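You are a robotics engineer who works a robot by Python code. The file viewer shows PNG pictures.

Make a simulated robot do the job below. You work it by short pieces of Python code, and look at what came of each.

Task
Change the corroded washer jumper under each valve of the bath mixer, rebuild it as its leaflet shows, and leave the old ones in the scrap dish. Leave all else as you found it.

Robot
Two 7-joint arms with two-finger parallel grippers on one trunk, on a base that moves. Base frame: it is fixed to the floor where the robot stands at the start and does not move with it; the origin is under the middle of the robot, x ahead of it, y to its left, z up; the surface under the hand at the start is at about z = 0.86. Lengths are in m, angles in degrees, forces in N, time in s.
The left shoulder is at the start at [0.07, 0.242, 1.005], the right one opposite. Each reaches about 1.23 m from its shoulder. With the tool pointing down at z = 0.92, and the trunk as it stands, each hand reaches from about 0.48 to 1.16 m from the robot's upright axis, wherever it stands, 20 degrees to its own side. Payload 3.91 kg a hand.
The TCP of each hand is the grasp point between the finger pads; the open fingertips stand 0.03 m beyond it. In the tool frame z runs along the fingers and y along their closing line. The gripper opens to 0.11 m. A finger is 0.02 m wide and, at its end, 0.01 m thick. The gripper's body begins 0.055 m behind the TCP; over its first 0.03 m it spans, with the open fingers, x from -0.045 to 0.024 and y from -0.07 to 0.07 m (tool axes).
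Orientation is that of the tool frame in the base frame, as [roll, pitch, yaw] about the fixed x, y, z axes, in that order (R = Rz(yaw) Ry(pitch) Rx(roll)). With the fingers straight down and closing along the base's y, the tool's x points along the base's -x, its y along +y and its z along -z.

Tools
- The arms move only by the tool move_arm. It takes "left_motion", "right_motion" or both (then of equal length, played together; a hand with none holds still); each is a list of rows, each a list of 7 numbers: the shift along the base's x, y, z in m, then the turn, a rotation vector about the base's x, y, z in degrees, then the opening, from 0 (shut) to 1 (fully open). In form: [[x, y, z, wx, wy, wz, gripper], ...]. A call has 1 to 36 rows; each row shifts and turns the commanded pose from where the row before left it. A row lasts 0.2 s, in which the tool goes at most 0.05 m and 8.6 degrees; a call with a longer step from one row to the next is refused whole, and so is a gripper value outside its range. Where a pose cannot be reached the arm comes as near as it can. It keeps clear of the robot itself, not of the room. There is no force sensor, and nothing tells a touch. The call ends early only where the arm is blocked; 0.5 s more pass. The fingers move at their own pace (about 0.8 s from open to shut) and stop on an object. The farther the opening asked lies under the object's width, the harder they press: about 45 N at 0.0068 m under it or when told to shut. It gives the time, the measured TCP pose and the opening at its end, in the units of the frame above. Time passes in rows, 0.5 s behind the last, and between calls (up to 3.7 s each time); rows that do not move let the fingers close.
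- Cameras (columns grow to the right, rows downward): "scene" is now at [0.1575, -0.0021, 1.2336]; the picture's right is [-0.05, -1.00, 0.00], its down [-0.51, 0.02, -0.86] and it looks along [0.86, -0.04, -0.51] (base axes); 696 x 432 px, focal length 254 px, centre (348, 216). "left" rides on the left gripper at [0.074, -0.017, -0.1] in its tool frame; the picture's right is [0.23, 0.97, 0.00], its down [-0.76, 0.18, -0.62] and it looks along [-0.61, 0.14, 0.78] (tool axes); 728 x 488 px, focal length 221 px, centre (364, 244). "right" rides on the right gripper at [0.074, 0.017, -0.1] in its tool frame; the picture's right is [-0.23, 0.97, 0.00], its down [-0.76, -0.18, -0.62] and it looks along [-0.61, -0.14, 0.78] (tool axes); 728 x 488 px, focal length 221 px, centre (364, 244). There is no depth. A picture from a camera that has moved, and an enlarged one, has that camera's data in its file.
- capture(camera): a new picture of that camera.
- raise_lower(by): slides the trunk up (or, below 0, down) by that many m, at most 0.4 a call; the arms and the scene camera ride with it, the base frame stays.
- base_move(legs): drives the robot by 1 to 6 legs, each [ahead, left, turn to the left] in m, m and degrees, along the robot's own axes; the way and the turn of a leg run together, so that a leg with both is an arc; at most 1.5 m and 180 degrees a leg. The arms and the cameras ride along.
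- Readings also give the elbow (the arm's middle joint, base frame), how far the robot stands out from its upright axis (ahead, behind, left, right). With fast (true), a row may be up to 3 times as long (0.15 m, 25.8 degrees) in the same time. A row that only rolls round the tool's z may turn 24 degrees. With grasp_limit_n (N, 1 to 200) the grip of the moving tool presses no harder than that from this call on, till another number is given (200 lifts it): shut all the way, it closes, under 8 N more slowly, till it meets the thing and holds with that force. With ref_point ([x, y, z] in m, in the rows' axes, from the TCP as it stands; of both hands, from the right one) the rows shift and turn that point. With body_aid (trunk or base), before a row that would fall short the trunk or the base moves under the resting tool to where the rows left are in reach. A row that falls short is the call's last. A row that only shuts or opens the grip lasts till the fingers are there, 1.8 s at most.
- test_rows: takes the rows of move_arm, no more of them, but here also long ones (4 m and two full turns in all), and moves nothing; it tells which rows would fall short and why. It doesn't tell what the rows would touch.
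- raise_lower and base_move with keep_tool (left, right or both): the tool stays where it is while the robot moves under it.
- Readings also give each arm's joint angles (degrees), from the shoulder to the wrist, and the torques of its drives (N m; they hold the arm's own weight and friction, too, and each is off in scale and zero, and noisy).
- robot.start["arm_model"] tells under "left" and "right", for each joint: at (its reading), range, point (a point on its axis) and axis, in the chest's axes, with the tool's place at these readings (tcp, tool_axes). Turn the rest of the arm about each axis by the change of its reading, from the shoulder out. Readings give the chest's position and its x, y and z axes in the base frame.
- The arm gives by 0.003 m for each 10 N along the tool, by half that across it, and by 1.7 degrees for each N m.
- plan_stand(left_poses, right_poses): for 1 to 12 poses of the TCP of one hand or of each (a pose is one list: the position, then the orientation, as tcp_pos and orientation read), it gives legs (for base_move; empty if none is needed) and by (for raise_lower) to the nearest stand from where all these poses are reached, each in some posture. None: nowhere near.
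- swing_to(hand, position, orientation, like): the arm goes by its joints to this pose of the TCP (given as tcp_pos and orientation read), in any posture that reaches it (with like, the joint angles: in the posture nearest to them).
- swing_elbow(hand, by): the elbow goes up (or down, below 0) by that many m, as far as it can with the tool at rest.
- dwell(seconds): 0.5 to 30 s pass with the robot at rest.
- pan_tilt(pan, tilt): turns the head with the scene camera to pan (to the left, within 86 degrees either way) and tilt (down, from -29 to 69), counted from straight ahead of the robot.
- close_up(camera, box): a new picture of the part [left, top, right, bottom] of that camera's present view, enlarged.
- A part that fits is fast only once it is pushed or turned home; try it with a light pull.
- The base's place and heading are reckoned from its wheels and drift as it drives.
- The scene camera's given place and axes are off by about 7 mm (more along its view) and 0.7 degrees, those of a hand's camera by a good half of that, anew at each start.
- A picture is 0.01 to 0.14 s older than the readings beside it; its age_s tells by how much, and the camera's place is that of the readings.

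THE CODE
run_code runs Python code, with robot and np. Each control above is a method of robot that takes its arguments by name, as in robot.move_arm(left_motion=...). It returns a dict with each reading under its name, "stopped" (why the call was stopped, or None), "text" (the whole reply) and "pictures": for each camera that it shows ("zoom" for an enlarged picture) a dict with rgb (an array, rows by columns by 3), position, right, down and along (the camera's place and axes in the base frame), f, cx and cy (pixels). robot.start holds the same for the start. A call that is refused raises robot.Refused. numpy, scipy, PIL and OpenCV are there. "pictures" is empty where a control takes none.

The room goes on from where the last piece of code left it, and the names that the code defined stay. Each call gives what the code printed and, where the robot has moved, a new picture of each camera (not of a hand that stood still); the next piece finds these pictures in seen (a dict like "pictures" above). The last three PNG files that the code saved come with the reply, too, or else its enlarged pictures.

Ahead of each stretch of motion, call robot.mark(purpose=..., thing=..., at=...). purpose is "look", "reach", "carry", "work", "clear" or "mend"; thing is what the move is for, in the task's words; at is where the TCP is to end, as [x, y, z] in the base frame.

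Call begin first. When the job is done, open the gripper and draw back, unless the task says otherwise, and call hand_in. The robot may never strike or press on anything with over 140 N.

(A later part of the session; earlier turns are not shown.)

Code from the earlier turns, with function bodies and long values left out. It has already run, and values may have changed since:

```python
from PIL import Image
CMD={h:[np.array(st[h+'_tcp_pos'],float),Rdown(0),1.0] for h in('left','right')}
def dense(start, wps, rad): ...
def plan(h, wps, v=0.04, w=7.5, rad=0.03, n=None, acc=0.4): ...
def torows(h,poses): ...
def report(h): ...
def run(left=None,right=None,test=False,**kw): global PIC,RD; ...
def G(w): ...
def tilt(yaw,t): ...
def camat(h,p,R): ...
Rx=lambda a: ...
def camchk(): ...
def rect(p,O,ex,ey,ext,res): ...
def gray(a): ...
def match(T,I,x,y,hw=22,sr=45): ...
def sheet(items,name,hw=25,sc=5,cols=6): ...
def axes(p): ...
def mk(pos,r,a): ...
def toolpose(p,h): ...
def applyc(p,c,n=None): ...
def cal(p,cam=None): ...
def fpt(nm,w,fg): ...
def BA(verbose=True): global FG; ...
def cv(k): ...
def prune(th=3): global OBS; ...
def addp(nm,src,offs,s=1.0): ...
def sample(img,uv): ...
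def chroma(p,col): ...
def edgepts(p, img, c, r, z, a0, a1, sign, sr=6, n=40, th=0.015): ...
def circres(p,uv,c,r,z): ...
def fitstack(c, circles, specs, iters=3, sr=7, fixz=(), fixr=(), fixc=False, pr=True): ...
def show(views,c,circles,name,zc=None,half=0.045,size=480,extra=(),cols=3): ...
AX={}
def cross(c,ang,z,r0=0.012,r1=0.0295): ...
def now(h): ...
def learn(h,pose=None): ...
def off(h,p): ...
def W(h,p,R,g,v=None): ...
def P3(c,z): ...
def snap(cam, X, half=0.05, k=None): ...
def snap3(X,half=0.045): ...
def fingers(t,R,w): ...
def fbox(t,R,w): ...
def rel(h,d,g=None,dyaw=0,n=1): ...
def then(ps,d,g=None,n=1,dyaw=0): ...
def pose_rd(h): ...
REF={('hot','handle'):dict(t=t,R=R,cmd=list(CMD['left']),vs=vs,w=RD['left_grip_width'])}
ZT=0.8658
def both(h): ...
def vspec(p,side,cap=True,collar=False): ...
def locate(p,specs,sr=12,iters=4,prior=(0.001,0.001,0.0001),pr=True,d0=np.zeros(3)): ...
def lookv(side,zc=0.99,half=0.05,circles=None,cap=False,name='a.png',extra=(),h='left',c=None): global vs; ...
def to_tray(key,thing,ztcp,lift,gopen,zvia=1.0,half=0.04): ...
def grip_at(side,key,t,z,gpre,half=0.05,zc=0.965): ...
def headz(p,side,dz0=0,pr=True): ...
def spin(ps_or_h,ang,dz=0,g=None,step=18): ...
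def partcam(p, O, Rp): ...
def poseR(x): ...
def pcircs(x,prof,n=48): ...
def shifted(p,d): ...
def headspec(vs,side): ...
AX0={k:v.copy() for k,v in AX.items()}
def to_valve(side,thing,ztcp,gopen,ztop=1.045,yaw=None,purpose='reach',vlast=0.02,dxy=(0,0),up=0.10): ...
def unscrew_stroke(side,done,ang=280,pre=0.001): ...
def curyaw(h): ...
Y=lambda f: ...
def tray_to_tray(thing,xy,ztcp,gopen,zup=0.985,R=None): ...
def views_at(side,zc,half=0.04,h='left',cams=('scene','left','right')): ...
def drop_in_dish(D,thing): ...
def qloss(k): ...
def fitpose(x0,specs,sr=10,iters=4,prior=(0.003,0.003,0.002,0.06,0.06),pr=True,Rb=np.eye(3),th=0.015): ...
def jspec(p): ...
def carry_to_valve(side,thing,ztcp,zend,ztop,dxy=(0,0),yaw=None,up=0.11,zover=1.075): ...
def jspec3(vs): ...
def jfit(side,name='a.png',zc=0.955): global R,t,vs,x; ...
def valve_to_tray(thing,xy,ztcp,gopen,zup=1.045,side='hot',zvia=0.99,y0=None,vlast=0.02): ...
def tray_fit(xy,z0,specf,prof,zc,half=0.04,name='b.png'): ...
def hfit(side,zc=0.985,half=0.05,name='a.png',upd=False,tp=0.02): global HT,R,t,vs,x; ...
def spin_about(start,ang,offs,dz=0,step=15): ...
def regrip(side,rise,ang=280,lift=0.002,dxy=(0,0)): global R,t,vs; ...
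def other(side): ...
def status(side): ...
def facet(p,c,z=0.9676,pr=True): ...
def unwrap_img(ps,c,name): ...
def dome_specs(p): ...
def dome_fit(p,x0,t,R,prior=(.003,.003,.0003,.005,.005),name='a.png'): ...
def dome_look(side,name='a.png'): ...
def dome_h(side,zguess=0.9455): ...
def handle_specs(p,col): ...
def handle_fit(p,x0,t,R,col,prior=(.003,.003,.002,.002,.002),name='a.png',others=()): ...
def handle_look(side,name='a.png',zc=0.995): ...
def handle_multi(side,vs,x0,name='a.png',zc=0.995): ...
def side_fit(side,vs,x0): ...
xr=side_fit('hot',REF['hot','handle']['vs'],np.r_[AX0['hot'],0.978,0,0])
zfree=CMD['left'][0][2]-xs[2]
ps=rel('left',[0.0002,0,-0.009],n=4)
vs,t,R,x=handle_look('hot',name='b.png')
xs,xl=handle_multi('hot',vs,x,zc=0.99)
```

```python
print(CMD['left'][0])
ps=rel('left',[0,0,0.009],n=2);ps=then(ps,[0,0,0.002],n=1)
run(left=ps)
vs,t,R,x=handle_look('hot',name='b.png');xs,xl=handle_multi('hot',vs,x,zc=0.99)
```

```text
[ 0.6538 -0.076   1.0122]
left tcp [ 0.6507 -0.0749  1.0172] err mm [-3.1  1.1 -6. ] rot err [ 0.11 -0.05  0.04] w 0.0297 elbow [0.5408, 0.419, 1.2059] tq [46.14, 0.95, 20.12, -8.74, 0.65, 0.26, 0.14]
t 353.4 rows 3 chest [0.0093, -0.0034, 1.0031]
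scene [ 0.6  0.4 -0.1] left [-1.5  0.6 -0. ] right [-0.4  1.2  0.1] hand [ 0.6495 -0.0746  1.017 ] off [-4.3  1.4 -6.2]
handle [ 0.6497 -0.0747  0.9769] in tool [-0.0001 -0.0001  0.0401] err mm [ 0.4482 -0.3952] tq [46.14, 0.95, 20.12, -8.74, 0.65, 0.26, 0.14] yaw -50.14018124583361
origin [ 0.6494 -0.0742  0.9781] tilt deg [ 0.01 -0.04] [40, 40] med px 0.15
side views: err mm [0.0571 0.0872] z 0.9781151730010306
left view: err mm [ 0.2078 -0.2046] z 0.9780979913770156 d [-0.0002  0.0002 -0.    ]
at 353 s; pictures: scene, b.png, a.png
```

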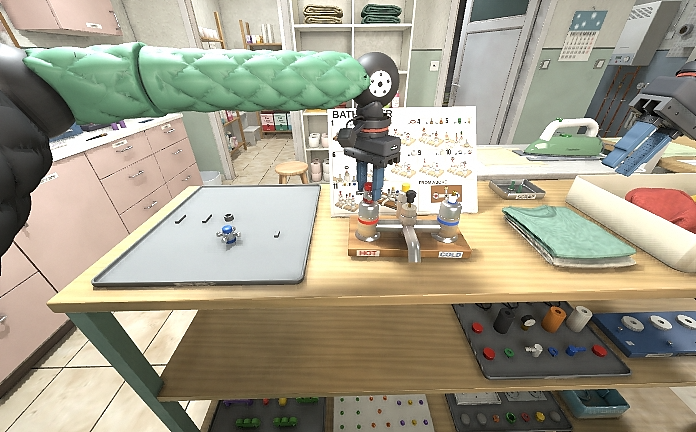

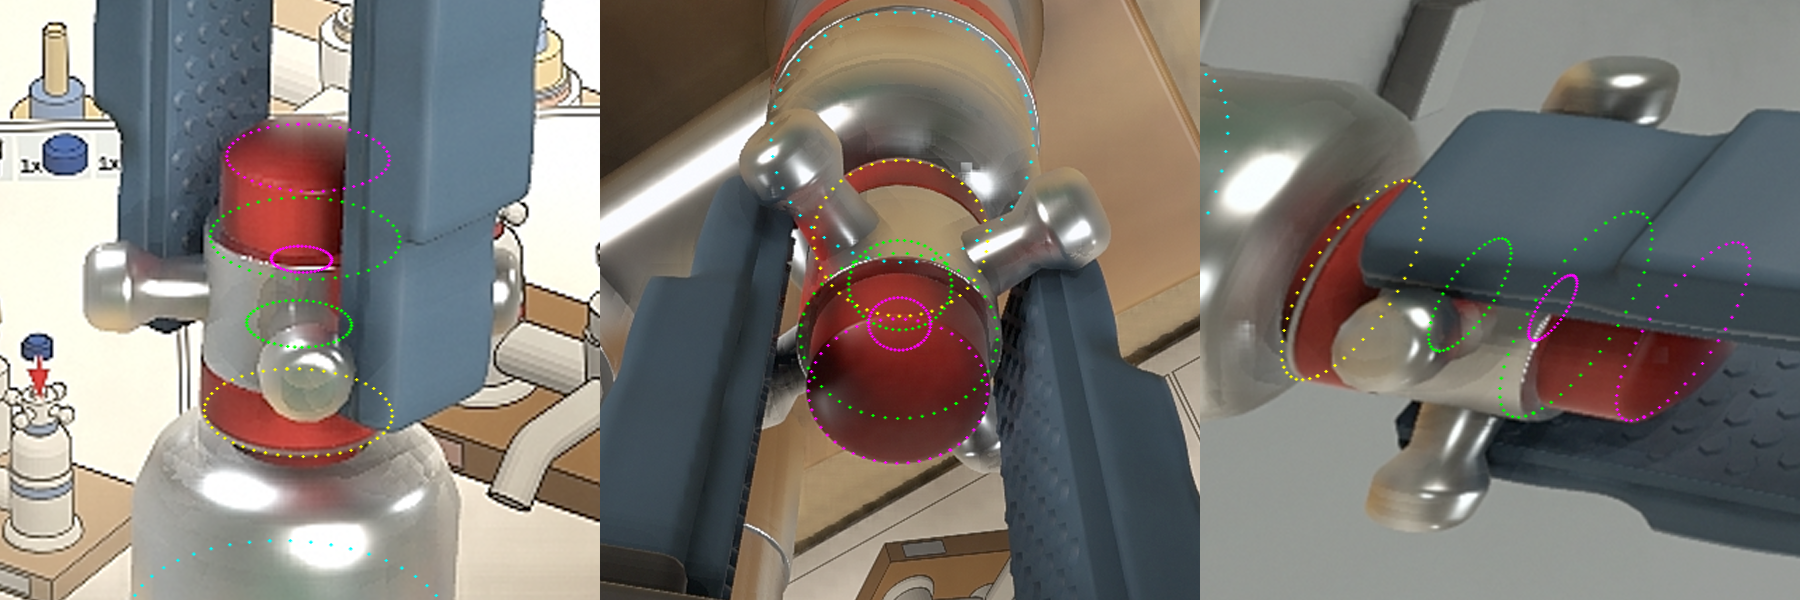

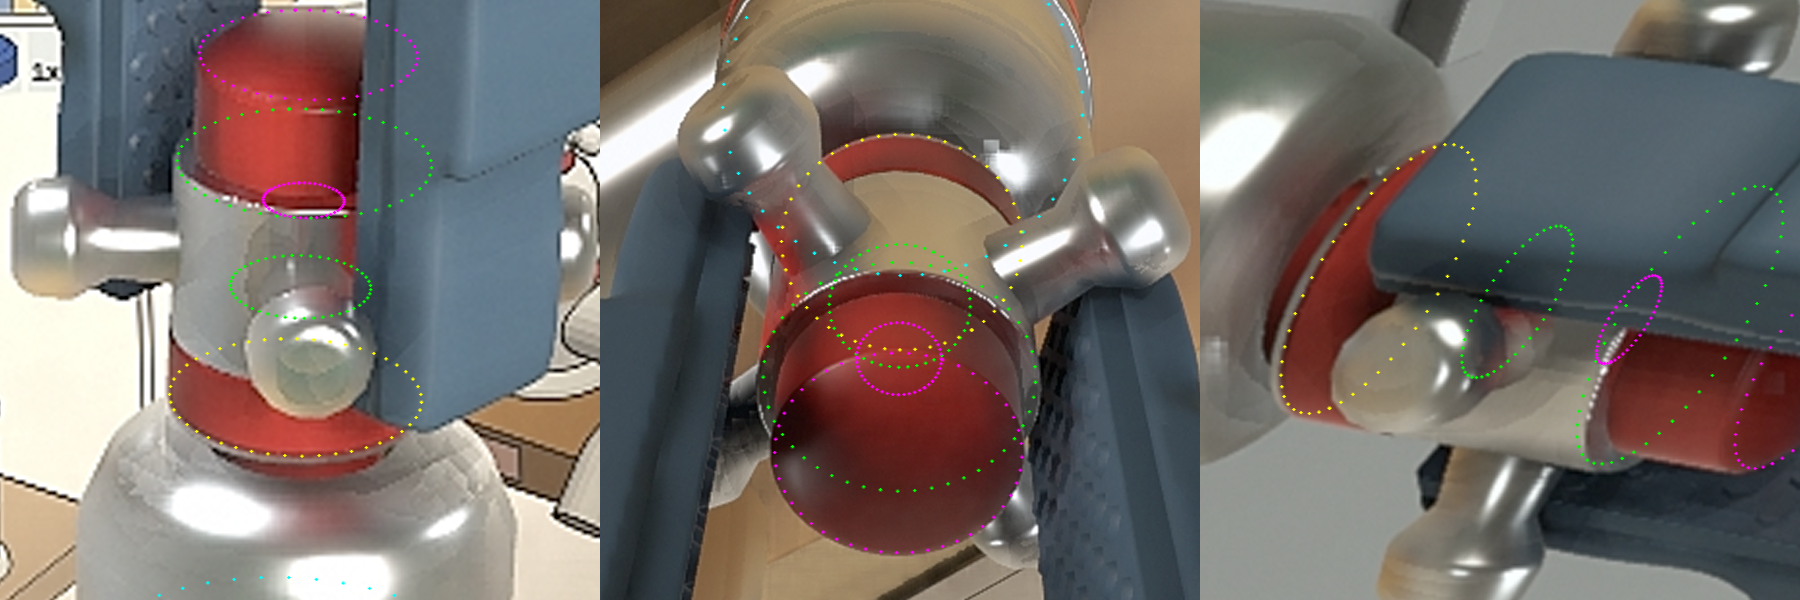

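```python
robot.mark(purpose='clear',thing='red cross handle',at=[0.6493,-0.0743,1.07])
ps=rel('left',[0,0,-0.002],n=1);ps=then(ps,[0,0,0],g=G(0.056))
run(left=ps)
BH=np.array([0.6745,0.259])
valve_to_tray('blue cross handle',BH,0.908,G(0.057),zup=1.06,side='hot',zvia=0.985,y0=-50.2)
t,R=now('left');tb,_=both('left');p=shifted(snap('left',P3(BH,0.89),0.045),tb-t);learn('left',(tb,R))
x,d_=handle_fit(p,np.r_[BH,ZT,0,0],tb,R,'blue')
Image.fromarray(snap('scene',P3(AX['hot'],0.98),0.05)['rgb']).save('b.png')
```

```text
left tcp [ 0.6485 -0.077   1.0162] err mm [-5.3 -1.  -5. ] rot err [ 0.11 -0.05  0.04] w 0.0556 elbow [0.5409, 0.4201, 1.2115] tq [42.18, 1.39, 15.19, -7.36, 0.18, -0.11, 0.01]
t 354.4 rows 2 chest [0.0088, -0.0037, 1.0036]
left tcp [0.671  0.2593 0.9042] err mm [-6.8  1.1 -2.7] rot err [ 0.04 -0.24  0.09] w 0.0556 elbow [0.385, 0.6743, 1.0934] tq [35.55, -6.55, 15.73, -4.05, 0.27, -0.16, 0.14]
t 358.0 rows 16 chest [0.0072, -0.0019, 1.0024]
left at [0.6715 0.2587 0.9044] off mm [-6.29  0.53 -2.44] deg [ 0.04 -0.13  0.14]
origin [0.6729 0.2584 0.8642] tilt deg [-0.01 -0.01] [40, 40] med px 0.14
in tool [-0.0011  0.0008  0.0403]
at 358 s; pictures: scene, left, a.png, b.png
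```

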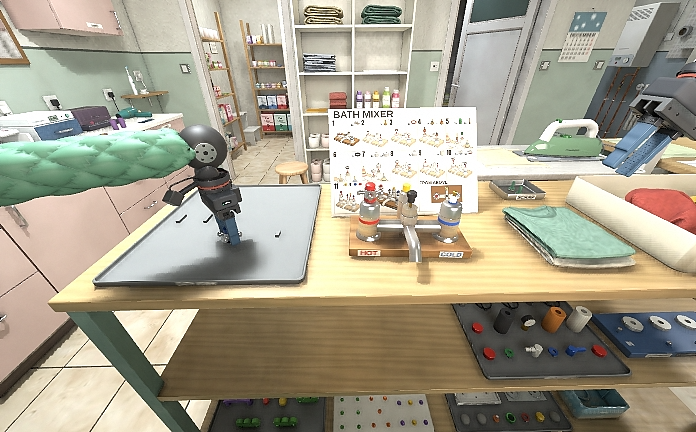

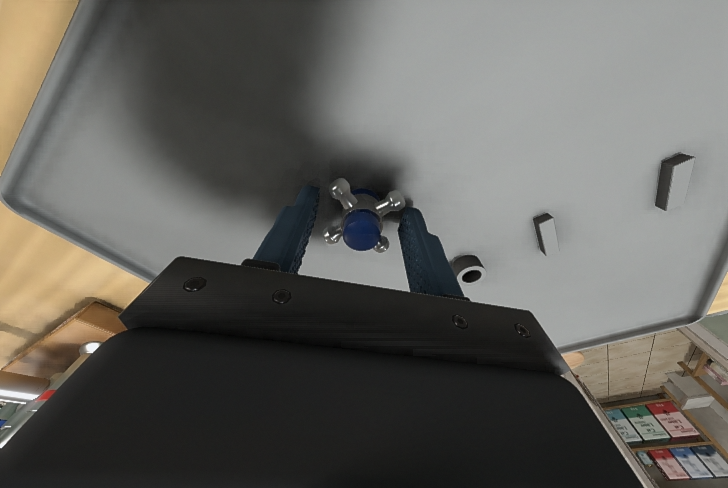

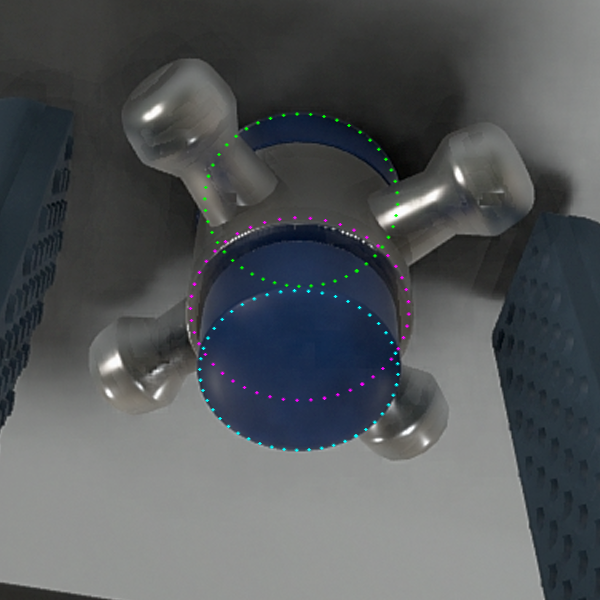

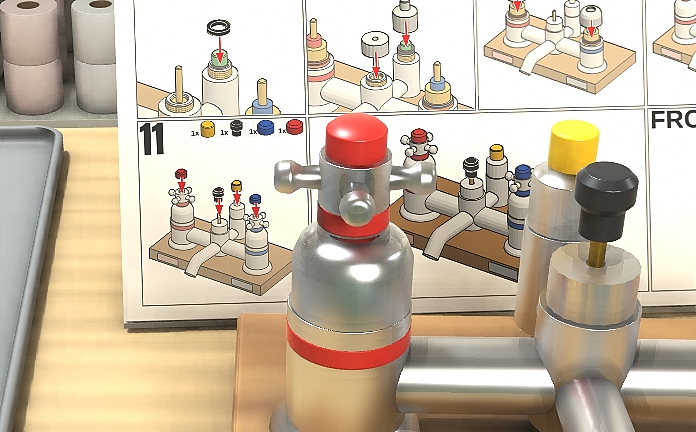

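```python
robot.mark(purpose='reach',thing='blue cross handle',at=[0.673,0.2584,0.9035])
d=R@np.array([-0.0010,0.0007,0.0012]);print(d)
ps=rel('left',d,g=G(0.046),n=1);ps=then(ps,[0,0,0],g=0.0)
run(left=ps)
t,R=now('left');tb,_=both('left');p=shifted(snap('left',P3(BH,0.89),0.045),tb-t);learn('left',(tb,R))
x,dtool=handle_fit(p,np.r_[tb[:2],tb[2]-0.0395,0,0],tb,R,'blue',prior=(.003,.003,.003,.01,.01))
```

```text
[ 0.0012 -0.0003 -0.0012]
left tcp [0.6748 0.2594 0.9042] err mm [-4.2  1.5 -1.5] rot err [ 0.18 -0.25  0.09] w 0.0299 elbow [0.3861, 0.675, 1.0919] tq [34.09, -6.29, 14.9, -4.11, 0.2, -0.21, 0.1]
t 358.9 rows 2 chest [0.007, -0.0021, 1.0024]
left at [0.6748 0.2588 0.9044] off mm [-4.13  0.92 -1.28] deg [ 0.18 -0.06  0.15]
origin [0.6748 0.2588 0.8648] tilt deg [-0.09 -0.06] [40, 40] med px 0.16
in tool [-0.     -0.0001  0.0396]
at 359 s; pictures: scene, left, a.png
```

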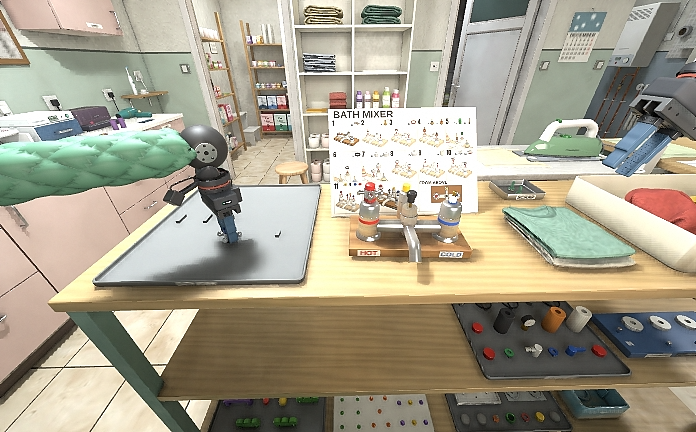

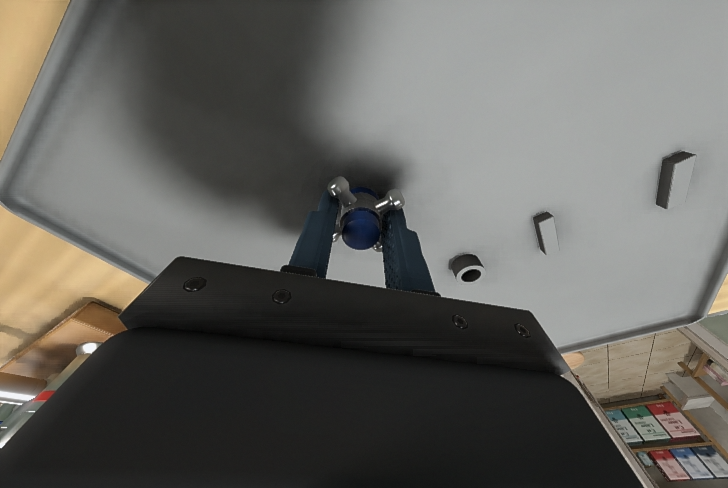

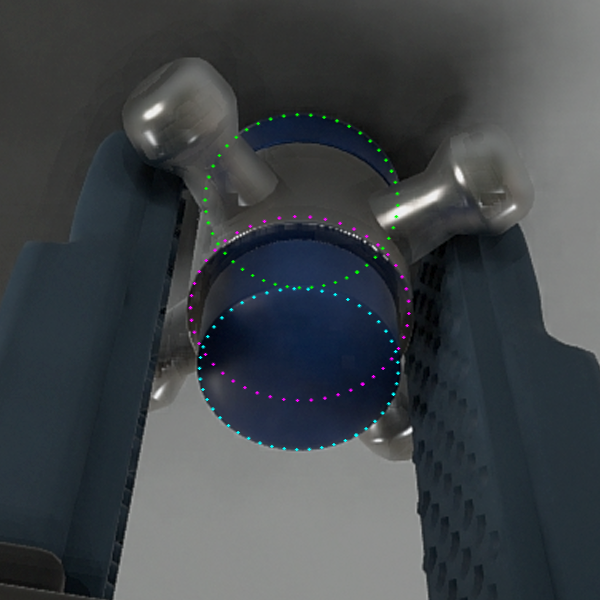

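```python
dxy=-(R@dtool)[:2]
carry_to_valve('cold','blue cross handle',ztcp=1.040,zend=1.017,ztop=1.066,dxy=dxy,up=0.15,yaw=-50.2,zover=1.09)
vs,t,R,x=handle_look('cold',name='b.png');xs,xl=handle_multi('cold',vs,x)
xr=side_fit('cold',REF['cold','handle']['vs'],np.r_[AX0['cold'],0.978,0,0]);print('orig',xr[:3],xr[:2]-AX0['cold'])
```

```text
left tcp [ 0.634  -0.2535  1.0387] err mm [-3.7  0.3 -2.6] rot err [-0.08 -0.19  0.07] w 0.0299 elbow [0.5582, 0.2477, 1.238] tq [42.39, 7.88, 15.89, -8.55, 0.16, -0.03, 0.02]
t 363.7 rows 22 chest [0.0076, -0.0053, 1.0046]
scene [-0.2  0.1 -0.1] left [-1.5  0.5 -0. ] right [-0.   2.2  0. ] hand [ 0.6332 -0.2531  1.038 ] off [-4.5  0.7 -3.3]
handle [ 0.6335 -0.2534  0.998 ] in tool [-0.0002  0.0001  0.0401] err mm [0.4668 0.1904] tq [42.39, 7.88, 15.89, -8.55, 0.16, -0.03, 0.02] yaw -50.170348363345404
origin [ 0.6322 -0.253   0.9993] tilt deg [-0.12  0.05] [40, 31] med px 0.26
side views: err mm [-0.7945  0.5402] z 0.999338401474686
left view: err mm [0.2195 0.3872] z 0.9993299409366896 d [-0.0002  0.0002 -0.    ]
origin [ 0.6329 -0.2534  0.9782] tilt deg [-0. -0.] [40, 28] med px 0.19
orig [ 0.6329 -0.2534  0.9782] [-0.0001  0.0002]
at 364 s; pictures: scene, left, b.png, a.png
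```

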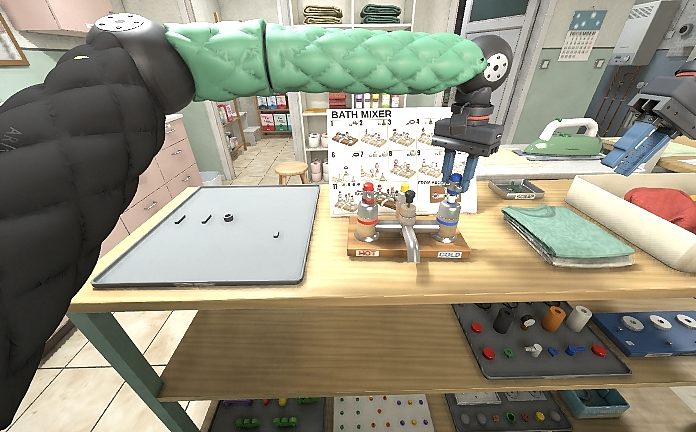

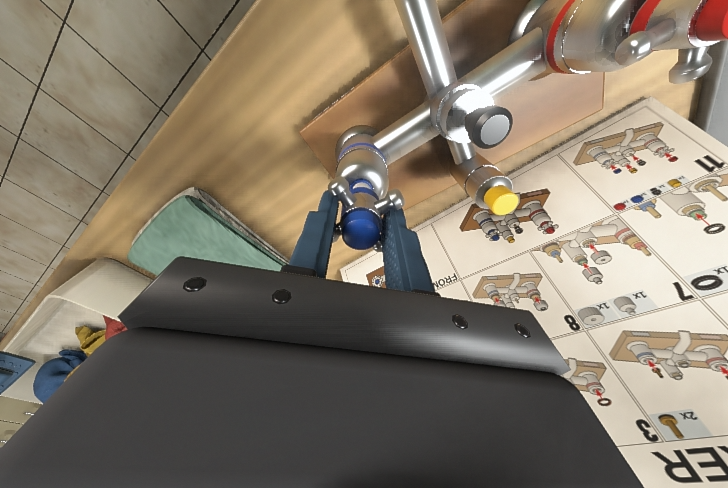

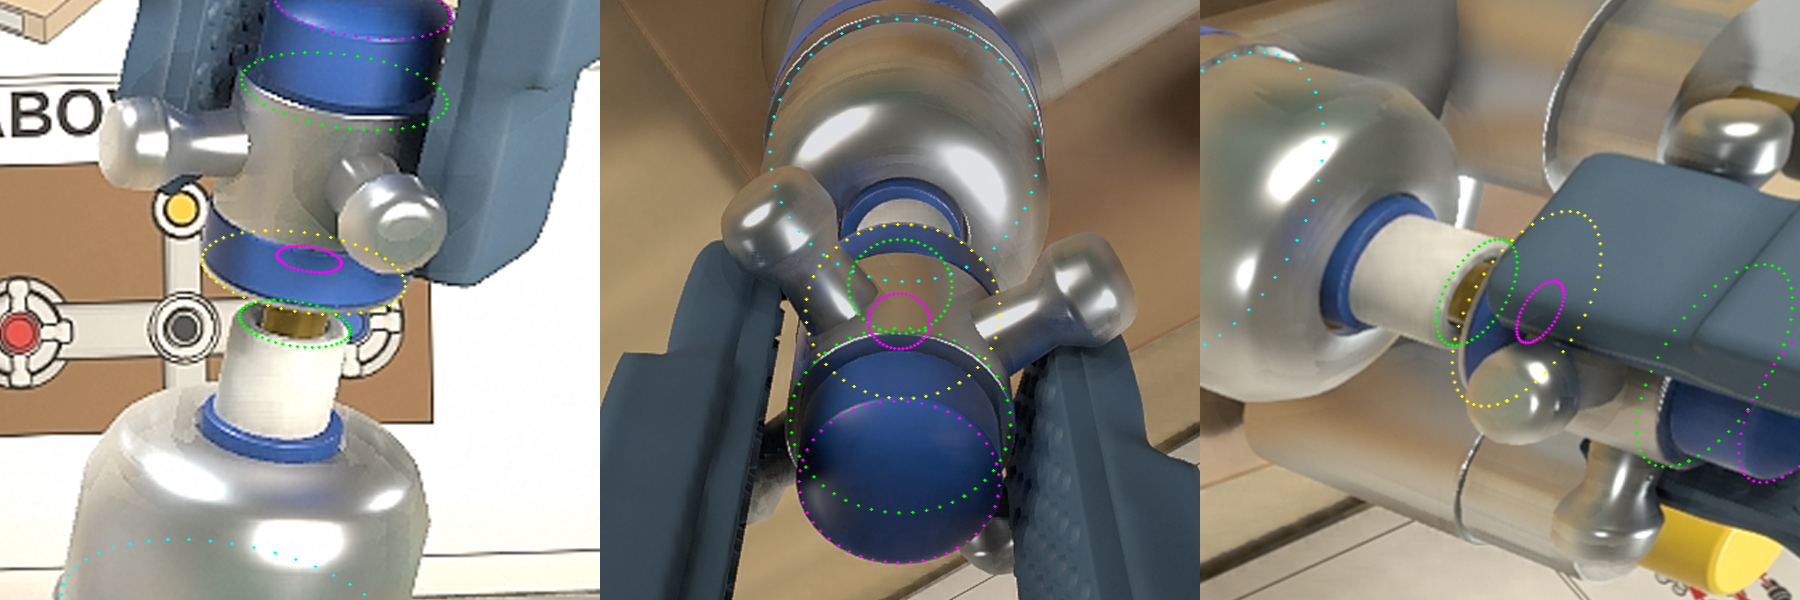

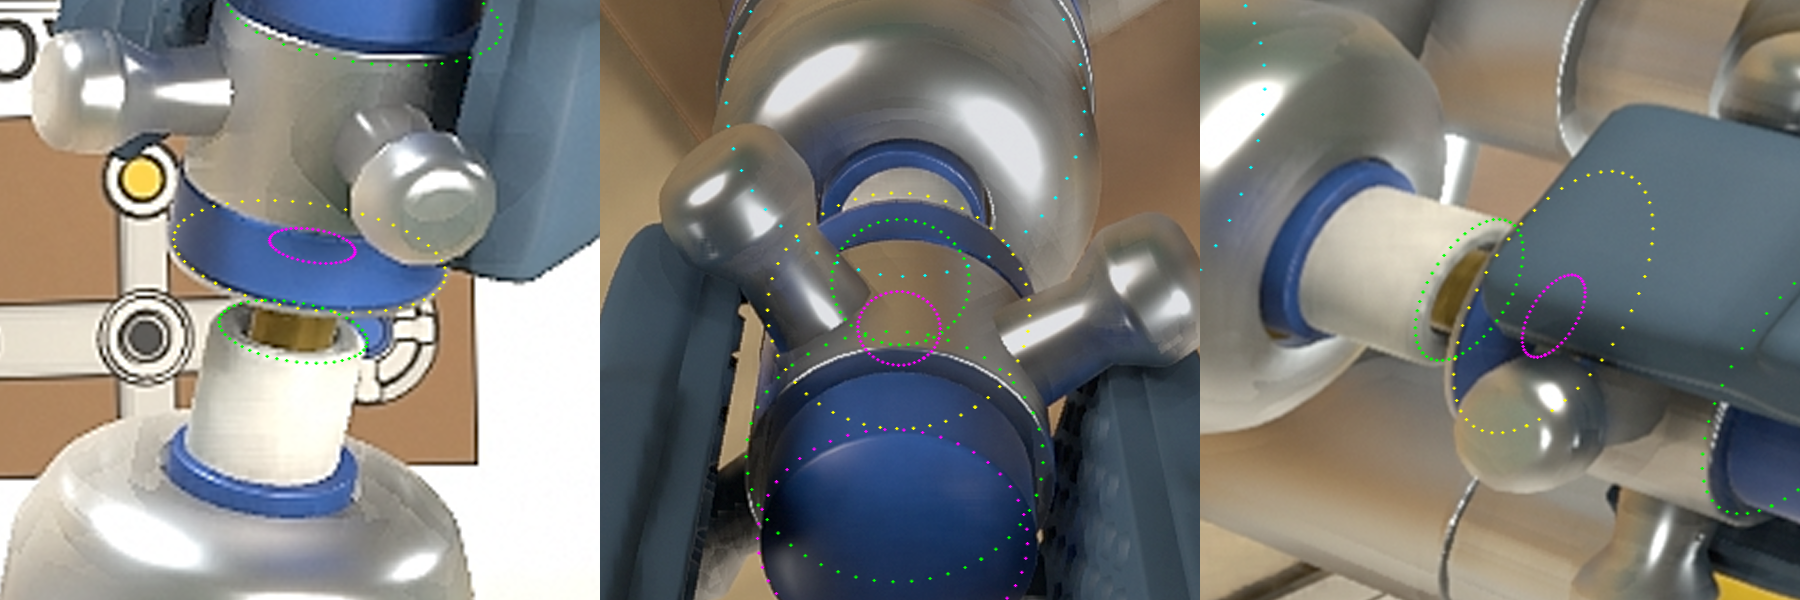

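```python
learn('left',(xl[:3]-R@dtool,R))
robot.mark(purpose='work',thing='blue cross handle',at=[0.633,-0.2535,1.017])
ps=rel('left',[-0.0002,0,-0.0125],n=4)
run(left=ps)
vs,t,R,x=handle_look('cold',name='b.png');xs,xl=handle_multi('cold',vs,x,zc=0.99)
```

```text
left at [ 0.6332 -0.253   1.0389] off mm [-4.43  0.82 -2.37] deg [-0.11 -0.01  0.18]
left tcp [ 0.6341 -0.252   1.025 ] err mm [-3.4  1.8 -3.8] rot err [ 0.   -0.13  0.07] w 0.0299 elbow [0.5611, 0.2517, 1.2289] tq [44.3, 7.51, 16.53, -8.82, 0.45, -0.04, 0.19]
t 364.9 rows 4 chest [0.0076, -0.0053, 1.0045]
scene [-0.2  0.1 -0.1] left [-1.1  0.6 -0. ] right [-0.   2.1  0. ] hand [ 0.6334 -0.2526  1.0259] off [-4.1  1.1 -2.9]
handle [ 0.6339 -0.253   0.9856] in tool [-0.0004  0.0001  0.0403] err mm [0.8746 0.5412] tq [44.3, 7.51, 16.53, -8.82, 0.45, -0.04, 0.19] yaw -50.170348363345404
origin [ 0.6325 -0.2527  0.9872] tilt deg [-0.08  0.01] [40, 27] med px 0.27
side views: err mm [-0.4793  0.8873] z 0.9871835471063579
left view: err mm [0.5919 0.7818] z 0.9871266962269732 d [-0.0003  0.0003 -0.    ]
at 365 s; pictures: scene, left, b.png, a.png
```

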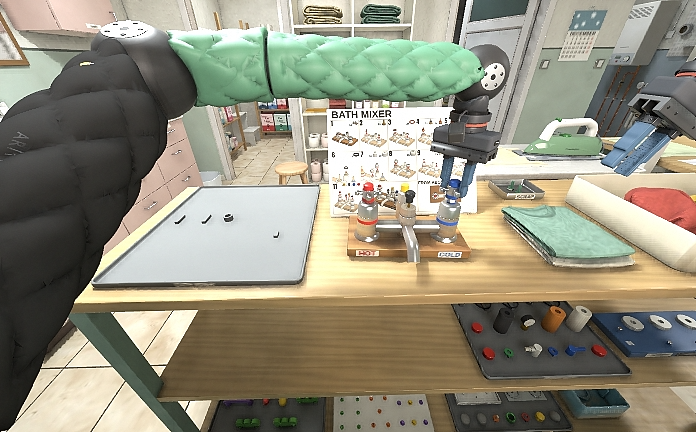

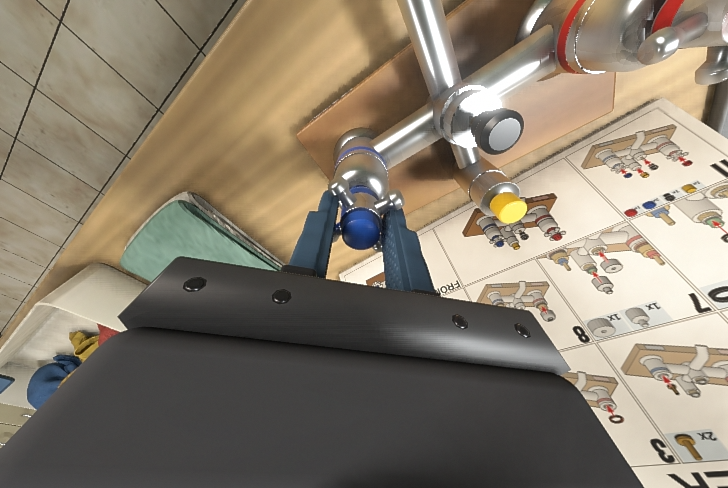

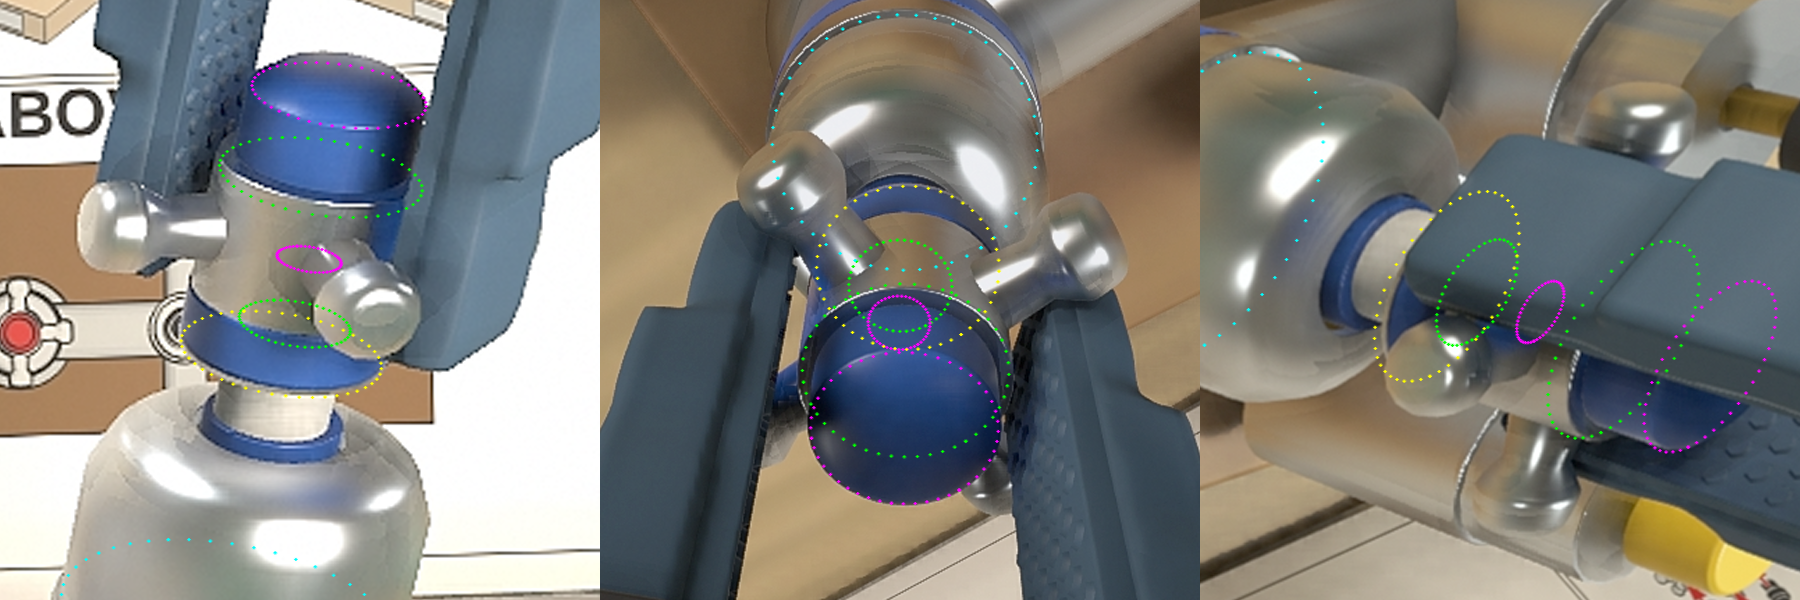

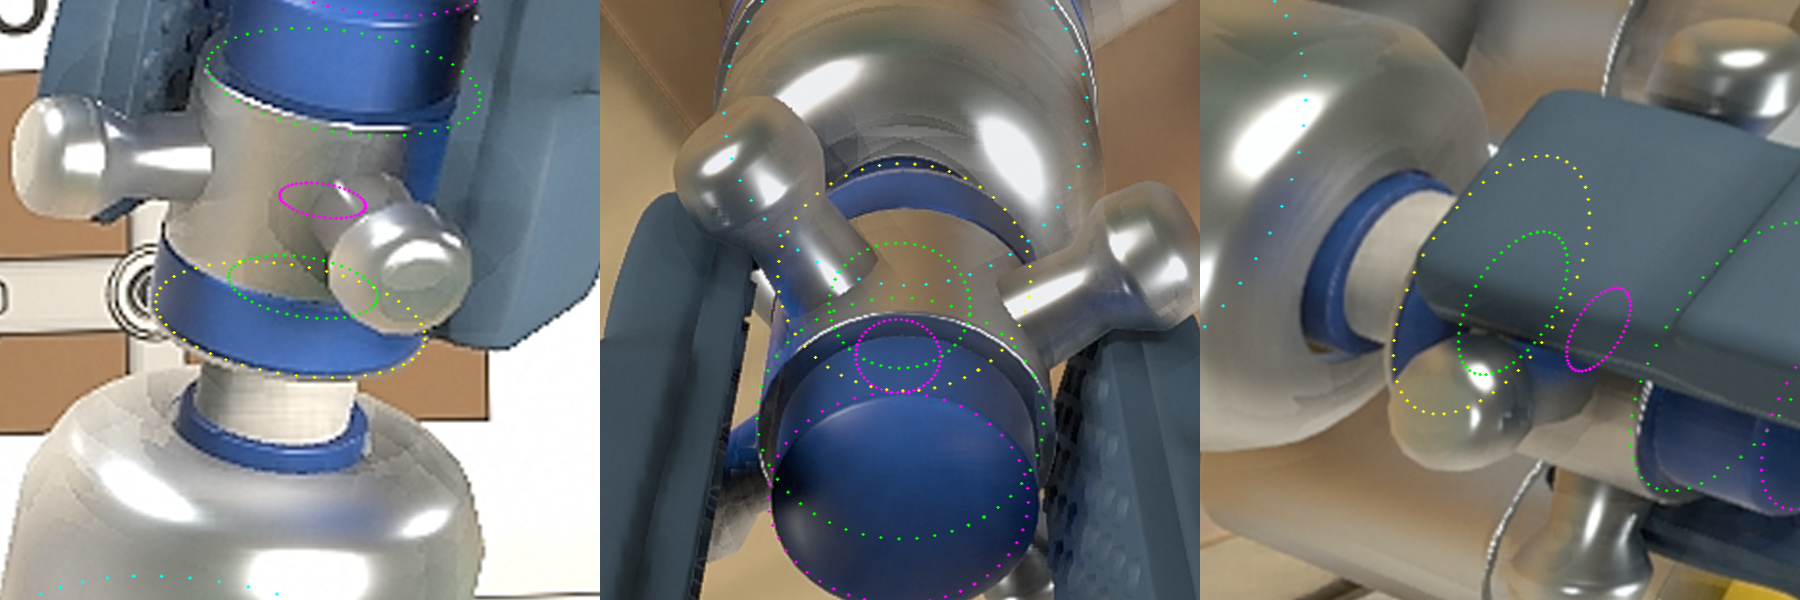

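```python
zc_free=CMD['left'][0][2]-(xs[2]-0.9782);print('contact cmd',zc_free)
ps=rel('left',[-0.0002,-0.0007,-0.004],n=1);ps=then(ps,[0,0,-0.006],n=2);ps=then(ps,[0,0,-0.008],n=3)
run(left=ps)
vs,t,R,x=handle_look('cold',name='b.png');xs,xl=handle_multi('cold',vs,x,zc=0.99)
```

```text
contact cmd 1.0197912840612051
left tcp [ 0.634  -0.2539  1.016 ] err mm [-3.3  0.6  5.2] rot err [ 0.05 -0.35  0.07] w 0.0298 elbow [0.566, 0.2475, 1.2263] tq [31.25, 0.77, 7.32, 0.27, 1.55, -0.26, 0.12]
t 366.3 rows 6 chest [0.0072, -0.0048, 1.0034]
scene [-0.1  0.1 -0.1] left [-1.3  0.3 -0. ] right [0.1 1.7 0. ] hand [ 0.6333 -0.2538  1.0164] off [-3.9  0.7  5.6]
handle [ 0.6338 -0.2541  0.9763] in tool [-0.0002  0.      0.0401] err mm [ 0.7644 -0.5145] tq [31.25, 0.77, 7.32, 0.27, 1.55, -0.26, 0.12] yaw -50.170348363345404
origin [ 0.6327 -0.2535  0.9781] tilt deg [-0.07  0.01] [40, 12] med px 0.1
side views: err mm [-0.2837  0.048 ] z 0.9781094491546404
left view: err mm [ 0.4226 -0.2345] z 0.9780651620942343 d [-0.0004  0.0003 -0.    ]
at 366 s; pictures: scene, left, b.png, a.png
```

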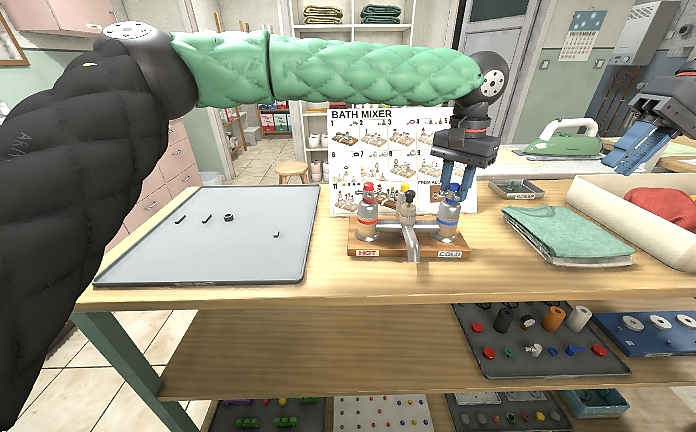

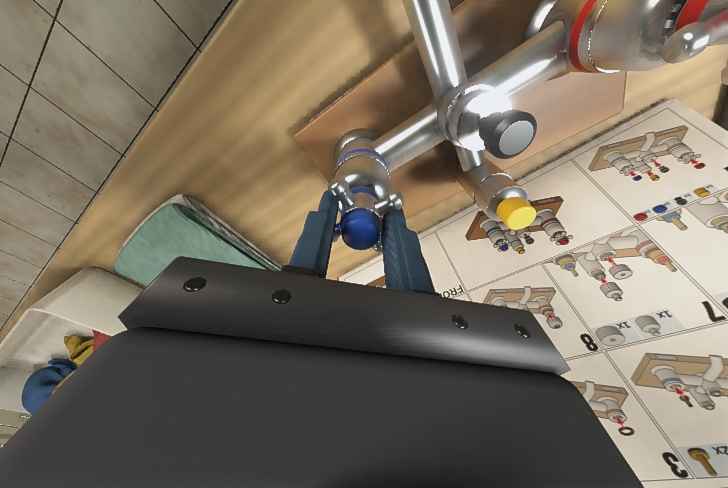

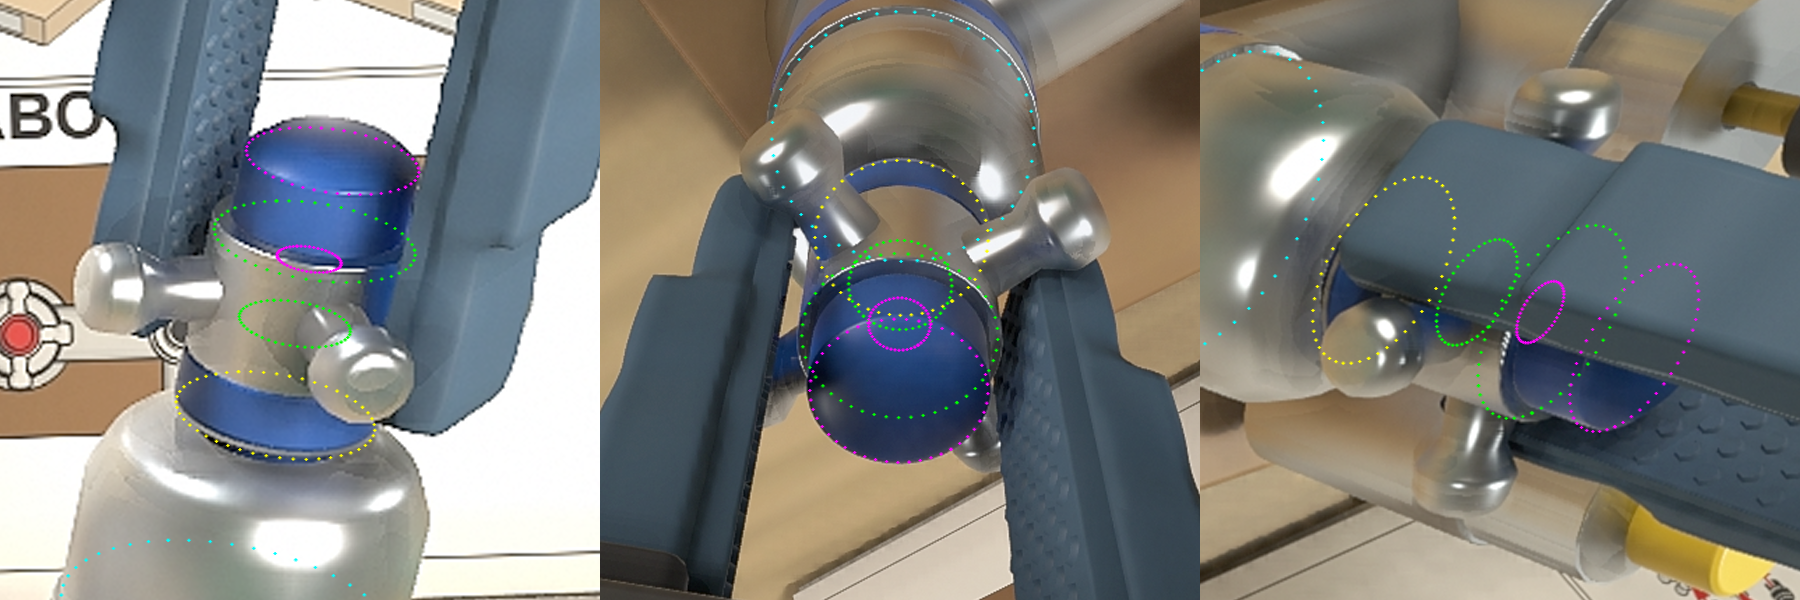

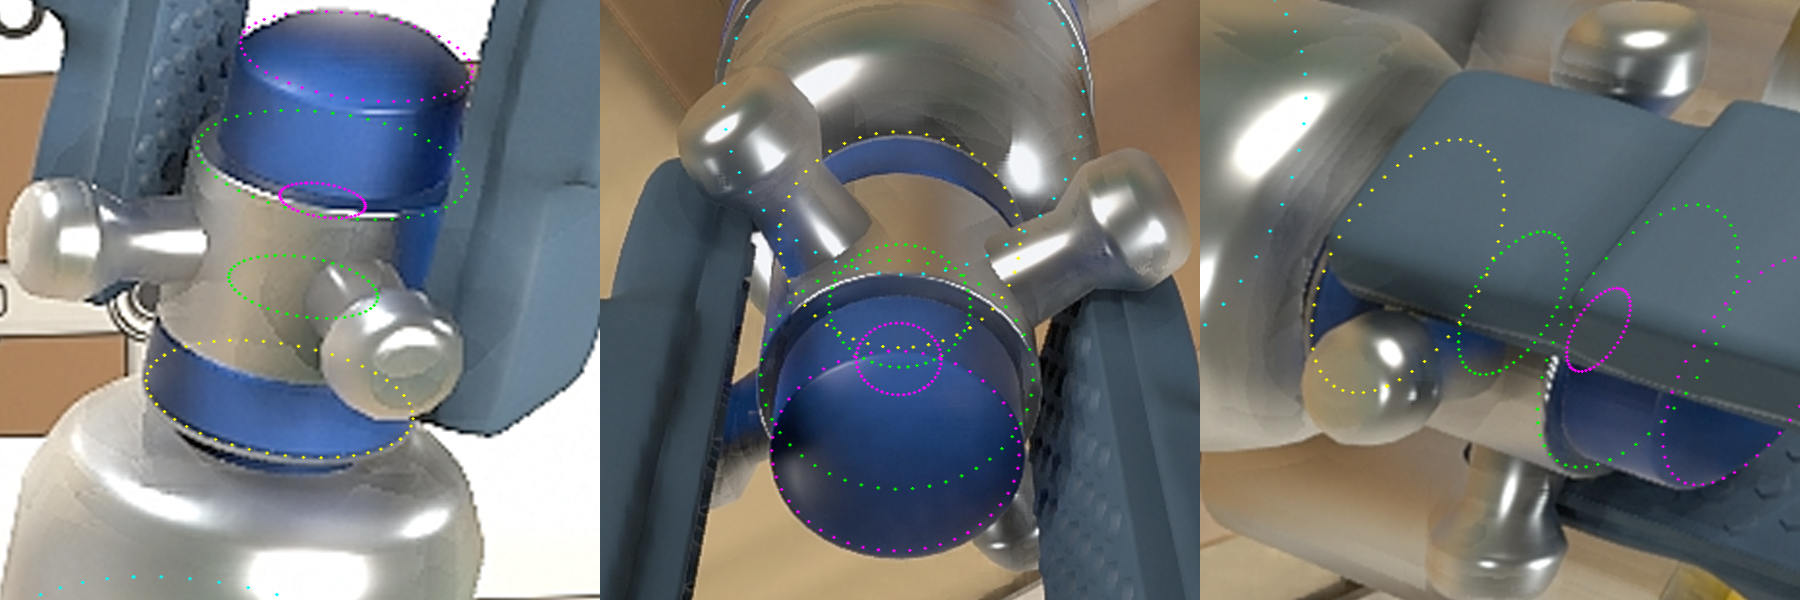

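```python
ps=rel('left',[0,0,0.009],n=2);ps=then(ps,[0,0,0.0018],n=1)
run(left=ps)
vs,t,R,x=handle_look('cold',name='b.png');xs,xl=handle_multi('cold',vs,x,zc=0.99)
```

```text
left tcp [ 0.634  -0.2539  1.016 ] err mm [-3.3  0.6 -5.6] rot err [ 0.05 -0.35  0.07] w 0.0298 elbow [0.5638, 0.2517, 1.2265] tq [45.89, 7.47, 18.29, -6.52, 1.23, -0.6, 0.24]
t 367.2 rows 3 chest [0.0095, -0.0052, 1.0027]
scene [-0.2  0.  -0.1] left [-1.2  0.3 -0. ] right [-0.3  3.1  0. ] hand [ 0.6334 -0.2538  1.0164] off [-3.9  0.7 -5.2]
handle [ 0.6338 -0.254   0.9763] in tool [-0.0002  0.      0.0401] err mm [ 0.7756 -0.506 ] tq [45.89, 7.47, 18.29, -6.52, 1.23, -0.6, 0.24] yaw -50.170348363345404
origin [ 0.6328 -0.2536  0.9781] tilt deg [-0.08  0.02] [40, 13] med px 0.11
side views: err mm [-0.1565 -0.105 ] z 0.978051177681145
left view: err mm [ 0.4531 -0.2424] z 0.9780108501489475 d [-0.0003  0.0003 -0.    ]
at 367 s; pictures: scene, b.png, a.png
```

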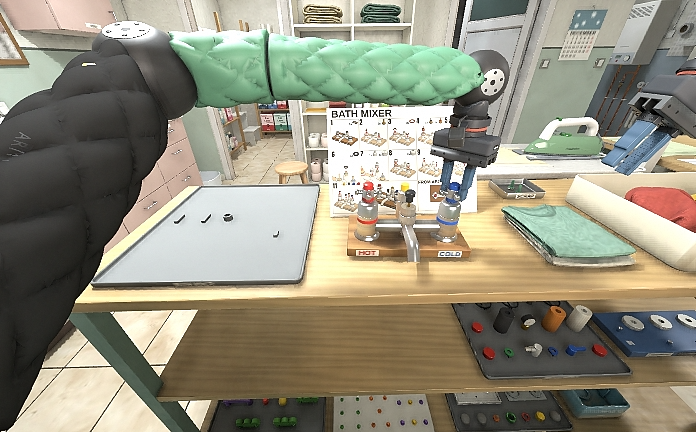

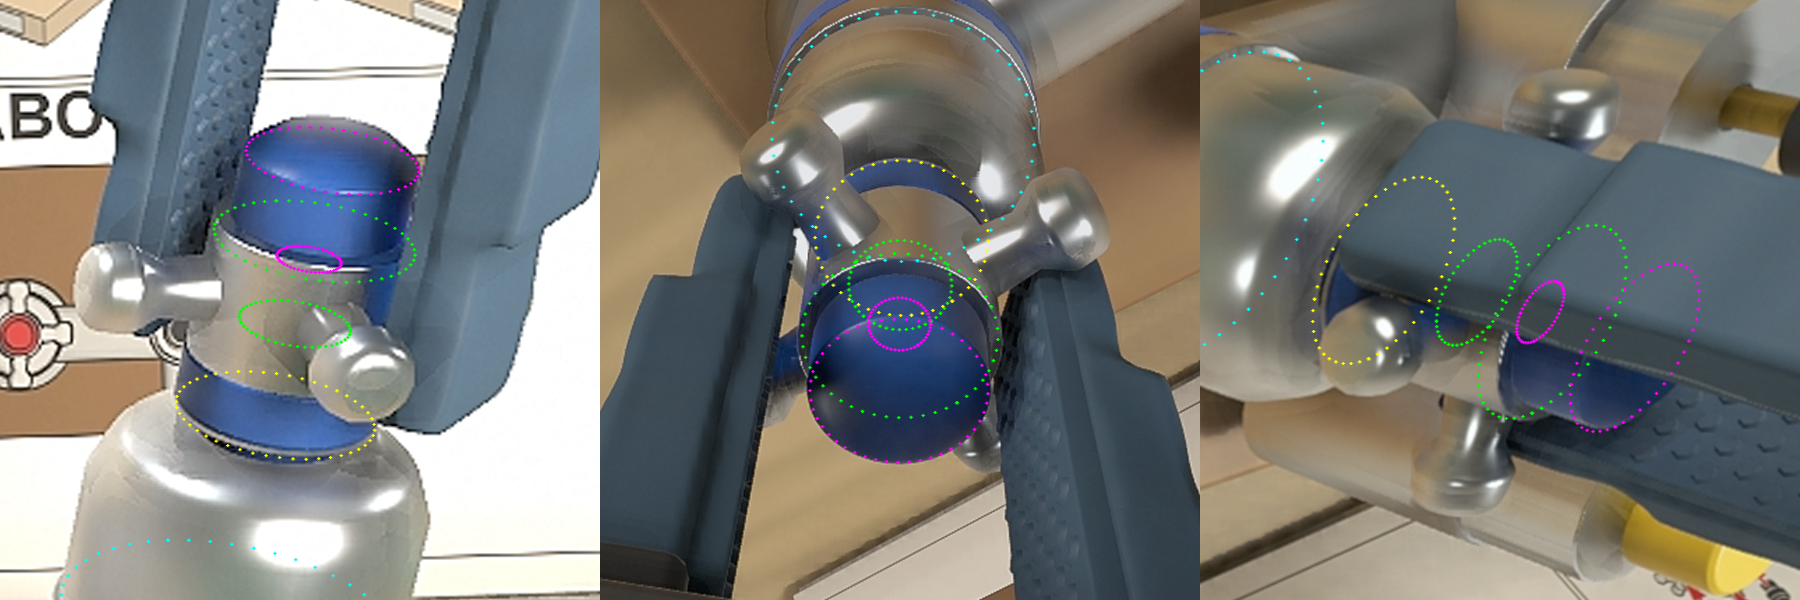

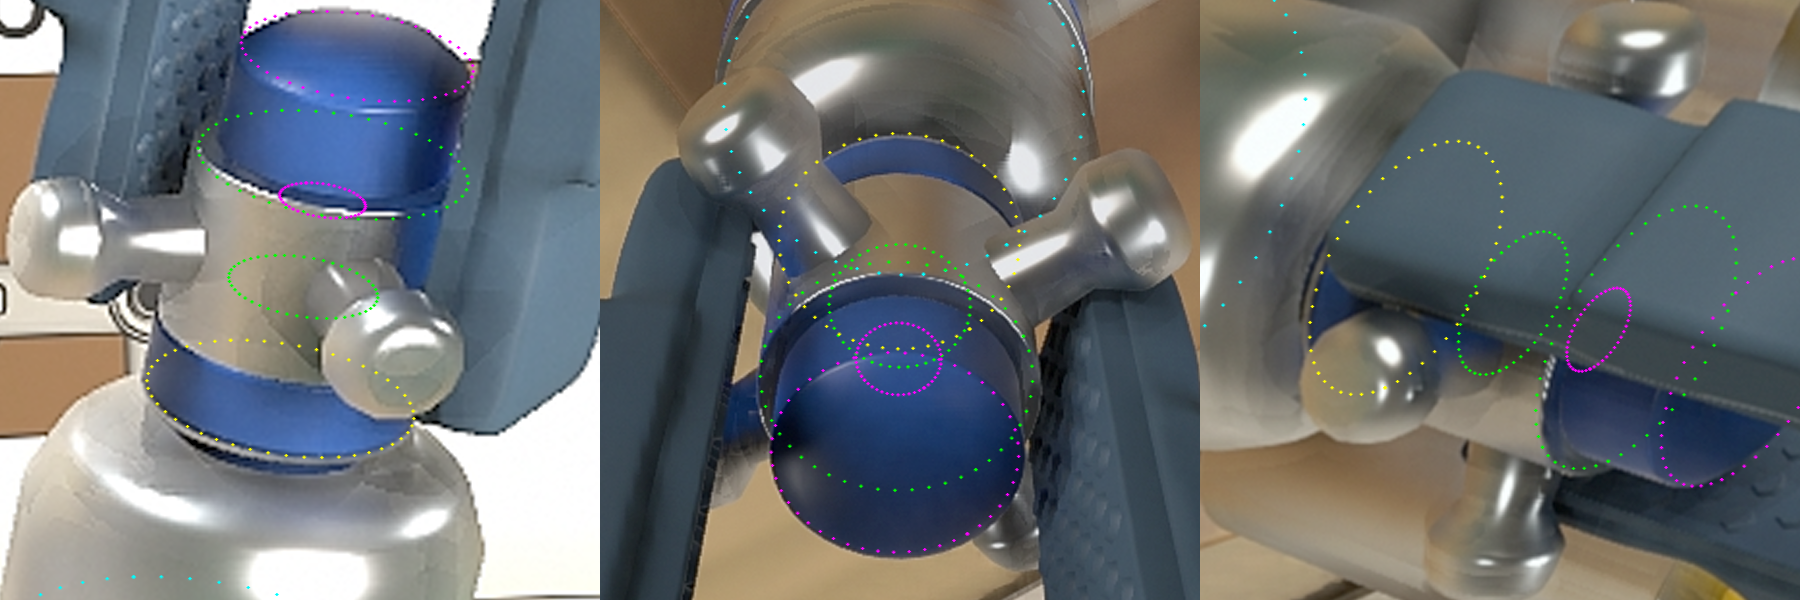

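```python
robot.mark(purpose='clear',thing='blue cross handle',at=[0.54,0.14,1.13])
ps=rel('left',[0,0,-0.0018],n=1);ps=then(ps,[0,0,0],g=G(0.058))
run(left=ps)
c=CMD['left'][0];Rl=CMD['left'][1]
wp=[(np.r_[c[:2],1.095],Rl,G(0.058),0.03),(np.array([0.545,0.14,1.135]),Rl,1.0)]
pl=plan('left',wp,rad=[0.025])
pr_=rel('right',[0,0,0],g=1.0,n=len(pl))
run(left=pl,right=pr_)
Image.fromarray(snap('scene',[0.64,-0.164,0.95],0.09)['rgb']).resize((1392,864),Image.LANCZOS).save('a.png')
Image.fromarray(snap('right',[0.64,-0.164,0.95],0.09)['rgb']).resize((1456,976),Image.LANCZOS).save('b.png')
z=robot.close_up(camera='scene',box=[475,165,555,215])['pictures']['zoom'];Image.fromarray(np.asarray(z['rgb']).astype(np.uint8)).save('c.png')
```

```text
left tcp [ 0.6328 -0.2535  1.0173] err mm [-4.5  1.  -2.5] rot err [ 0.   -0.13  0.17] w 0.0578 elbow [0.5633, 0.2499, 1.2271] tq [42.43, 6.49, 15.45, -8.32, 0.33, -0.25, 0.15]
t 368.1 rows 2 chest [0.0078, -0.0049, 1.003]
left tcp [0.5407 0.143  1.1322] err mm [-4.3  3.  -2.8] rot err [-0.22 -0.18  0.07] w 0.1086 elbow [0.4006, 0.6169, 1.2163] tq [31.3, -9.68, 12.73, -10.96, 0.38, 0.02, 0.01]
right tcp [ 0.5528 -0.5     1.0987] err mm [-2.2  0.  -1.3] rot err [ 0.23 -0.02 -0.01] w 0.11 elbow [0.1536, -0.7752, 1.042] tq [25.09, -17.43, 13.84, -1.32, 0.95, -0.49, 0.32]
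t 371.9 rows 14 chest [0.0074, -0.0015, 1.0034]
at 372 s; pictures: scene, right, left, a.png, b.png, c.png
```

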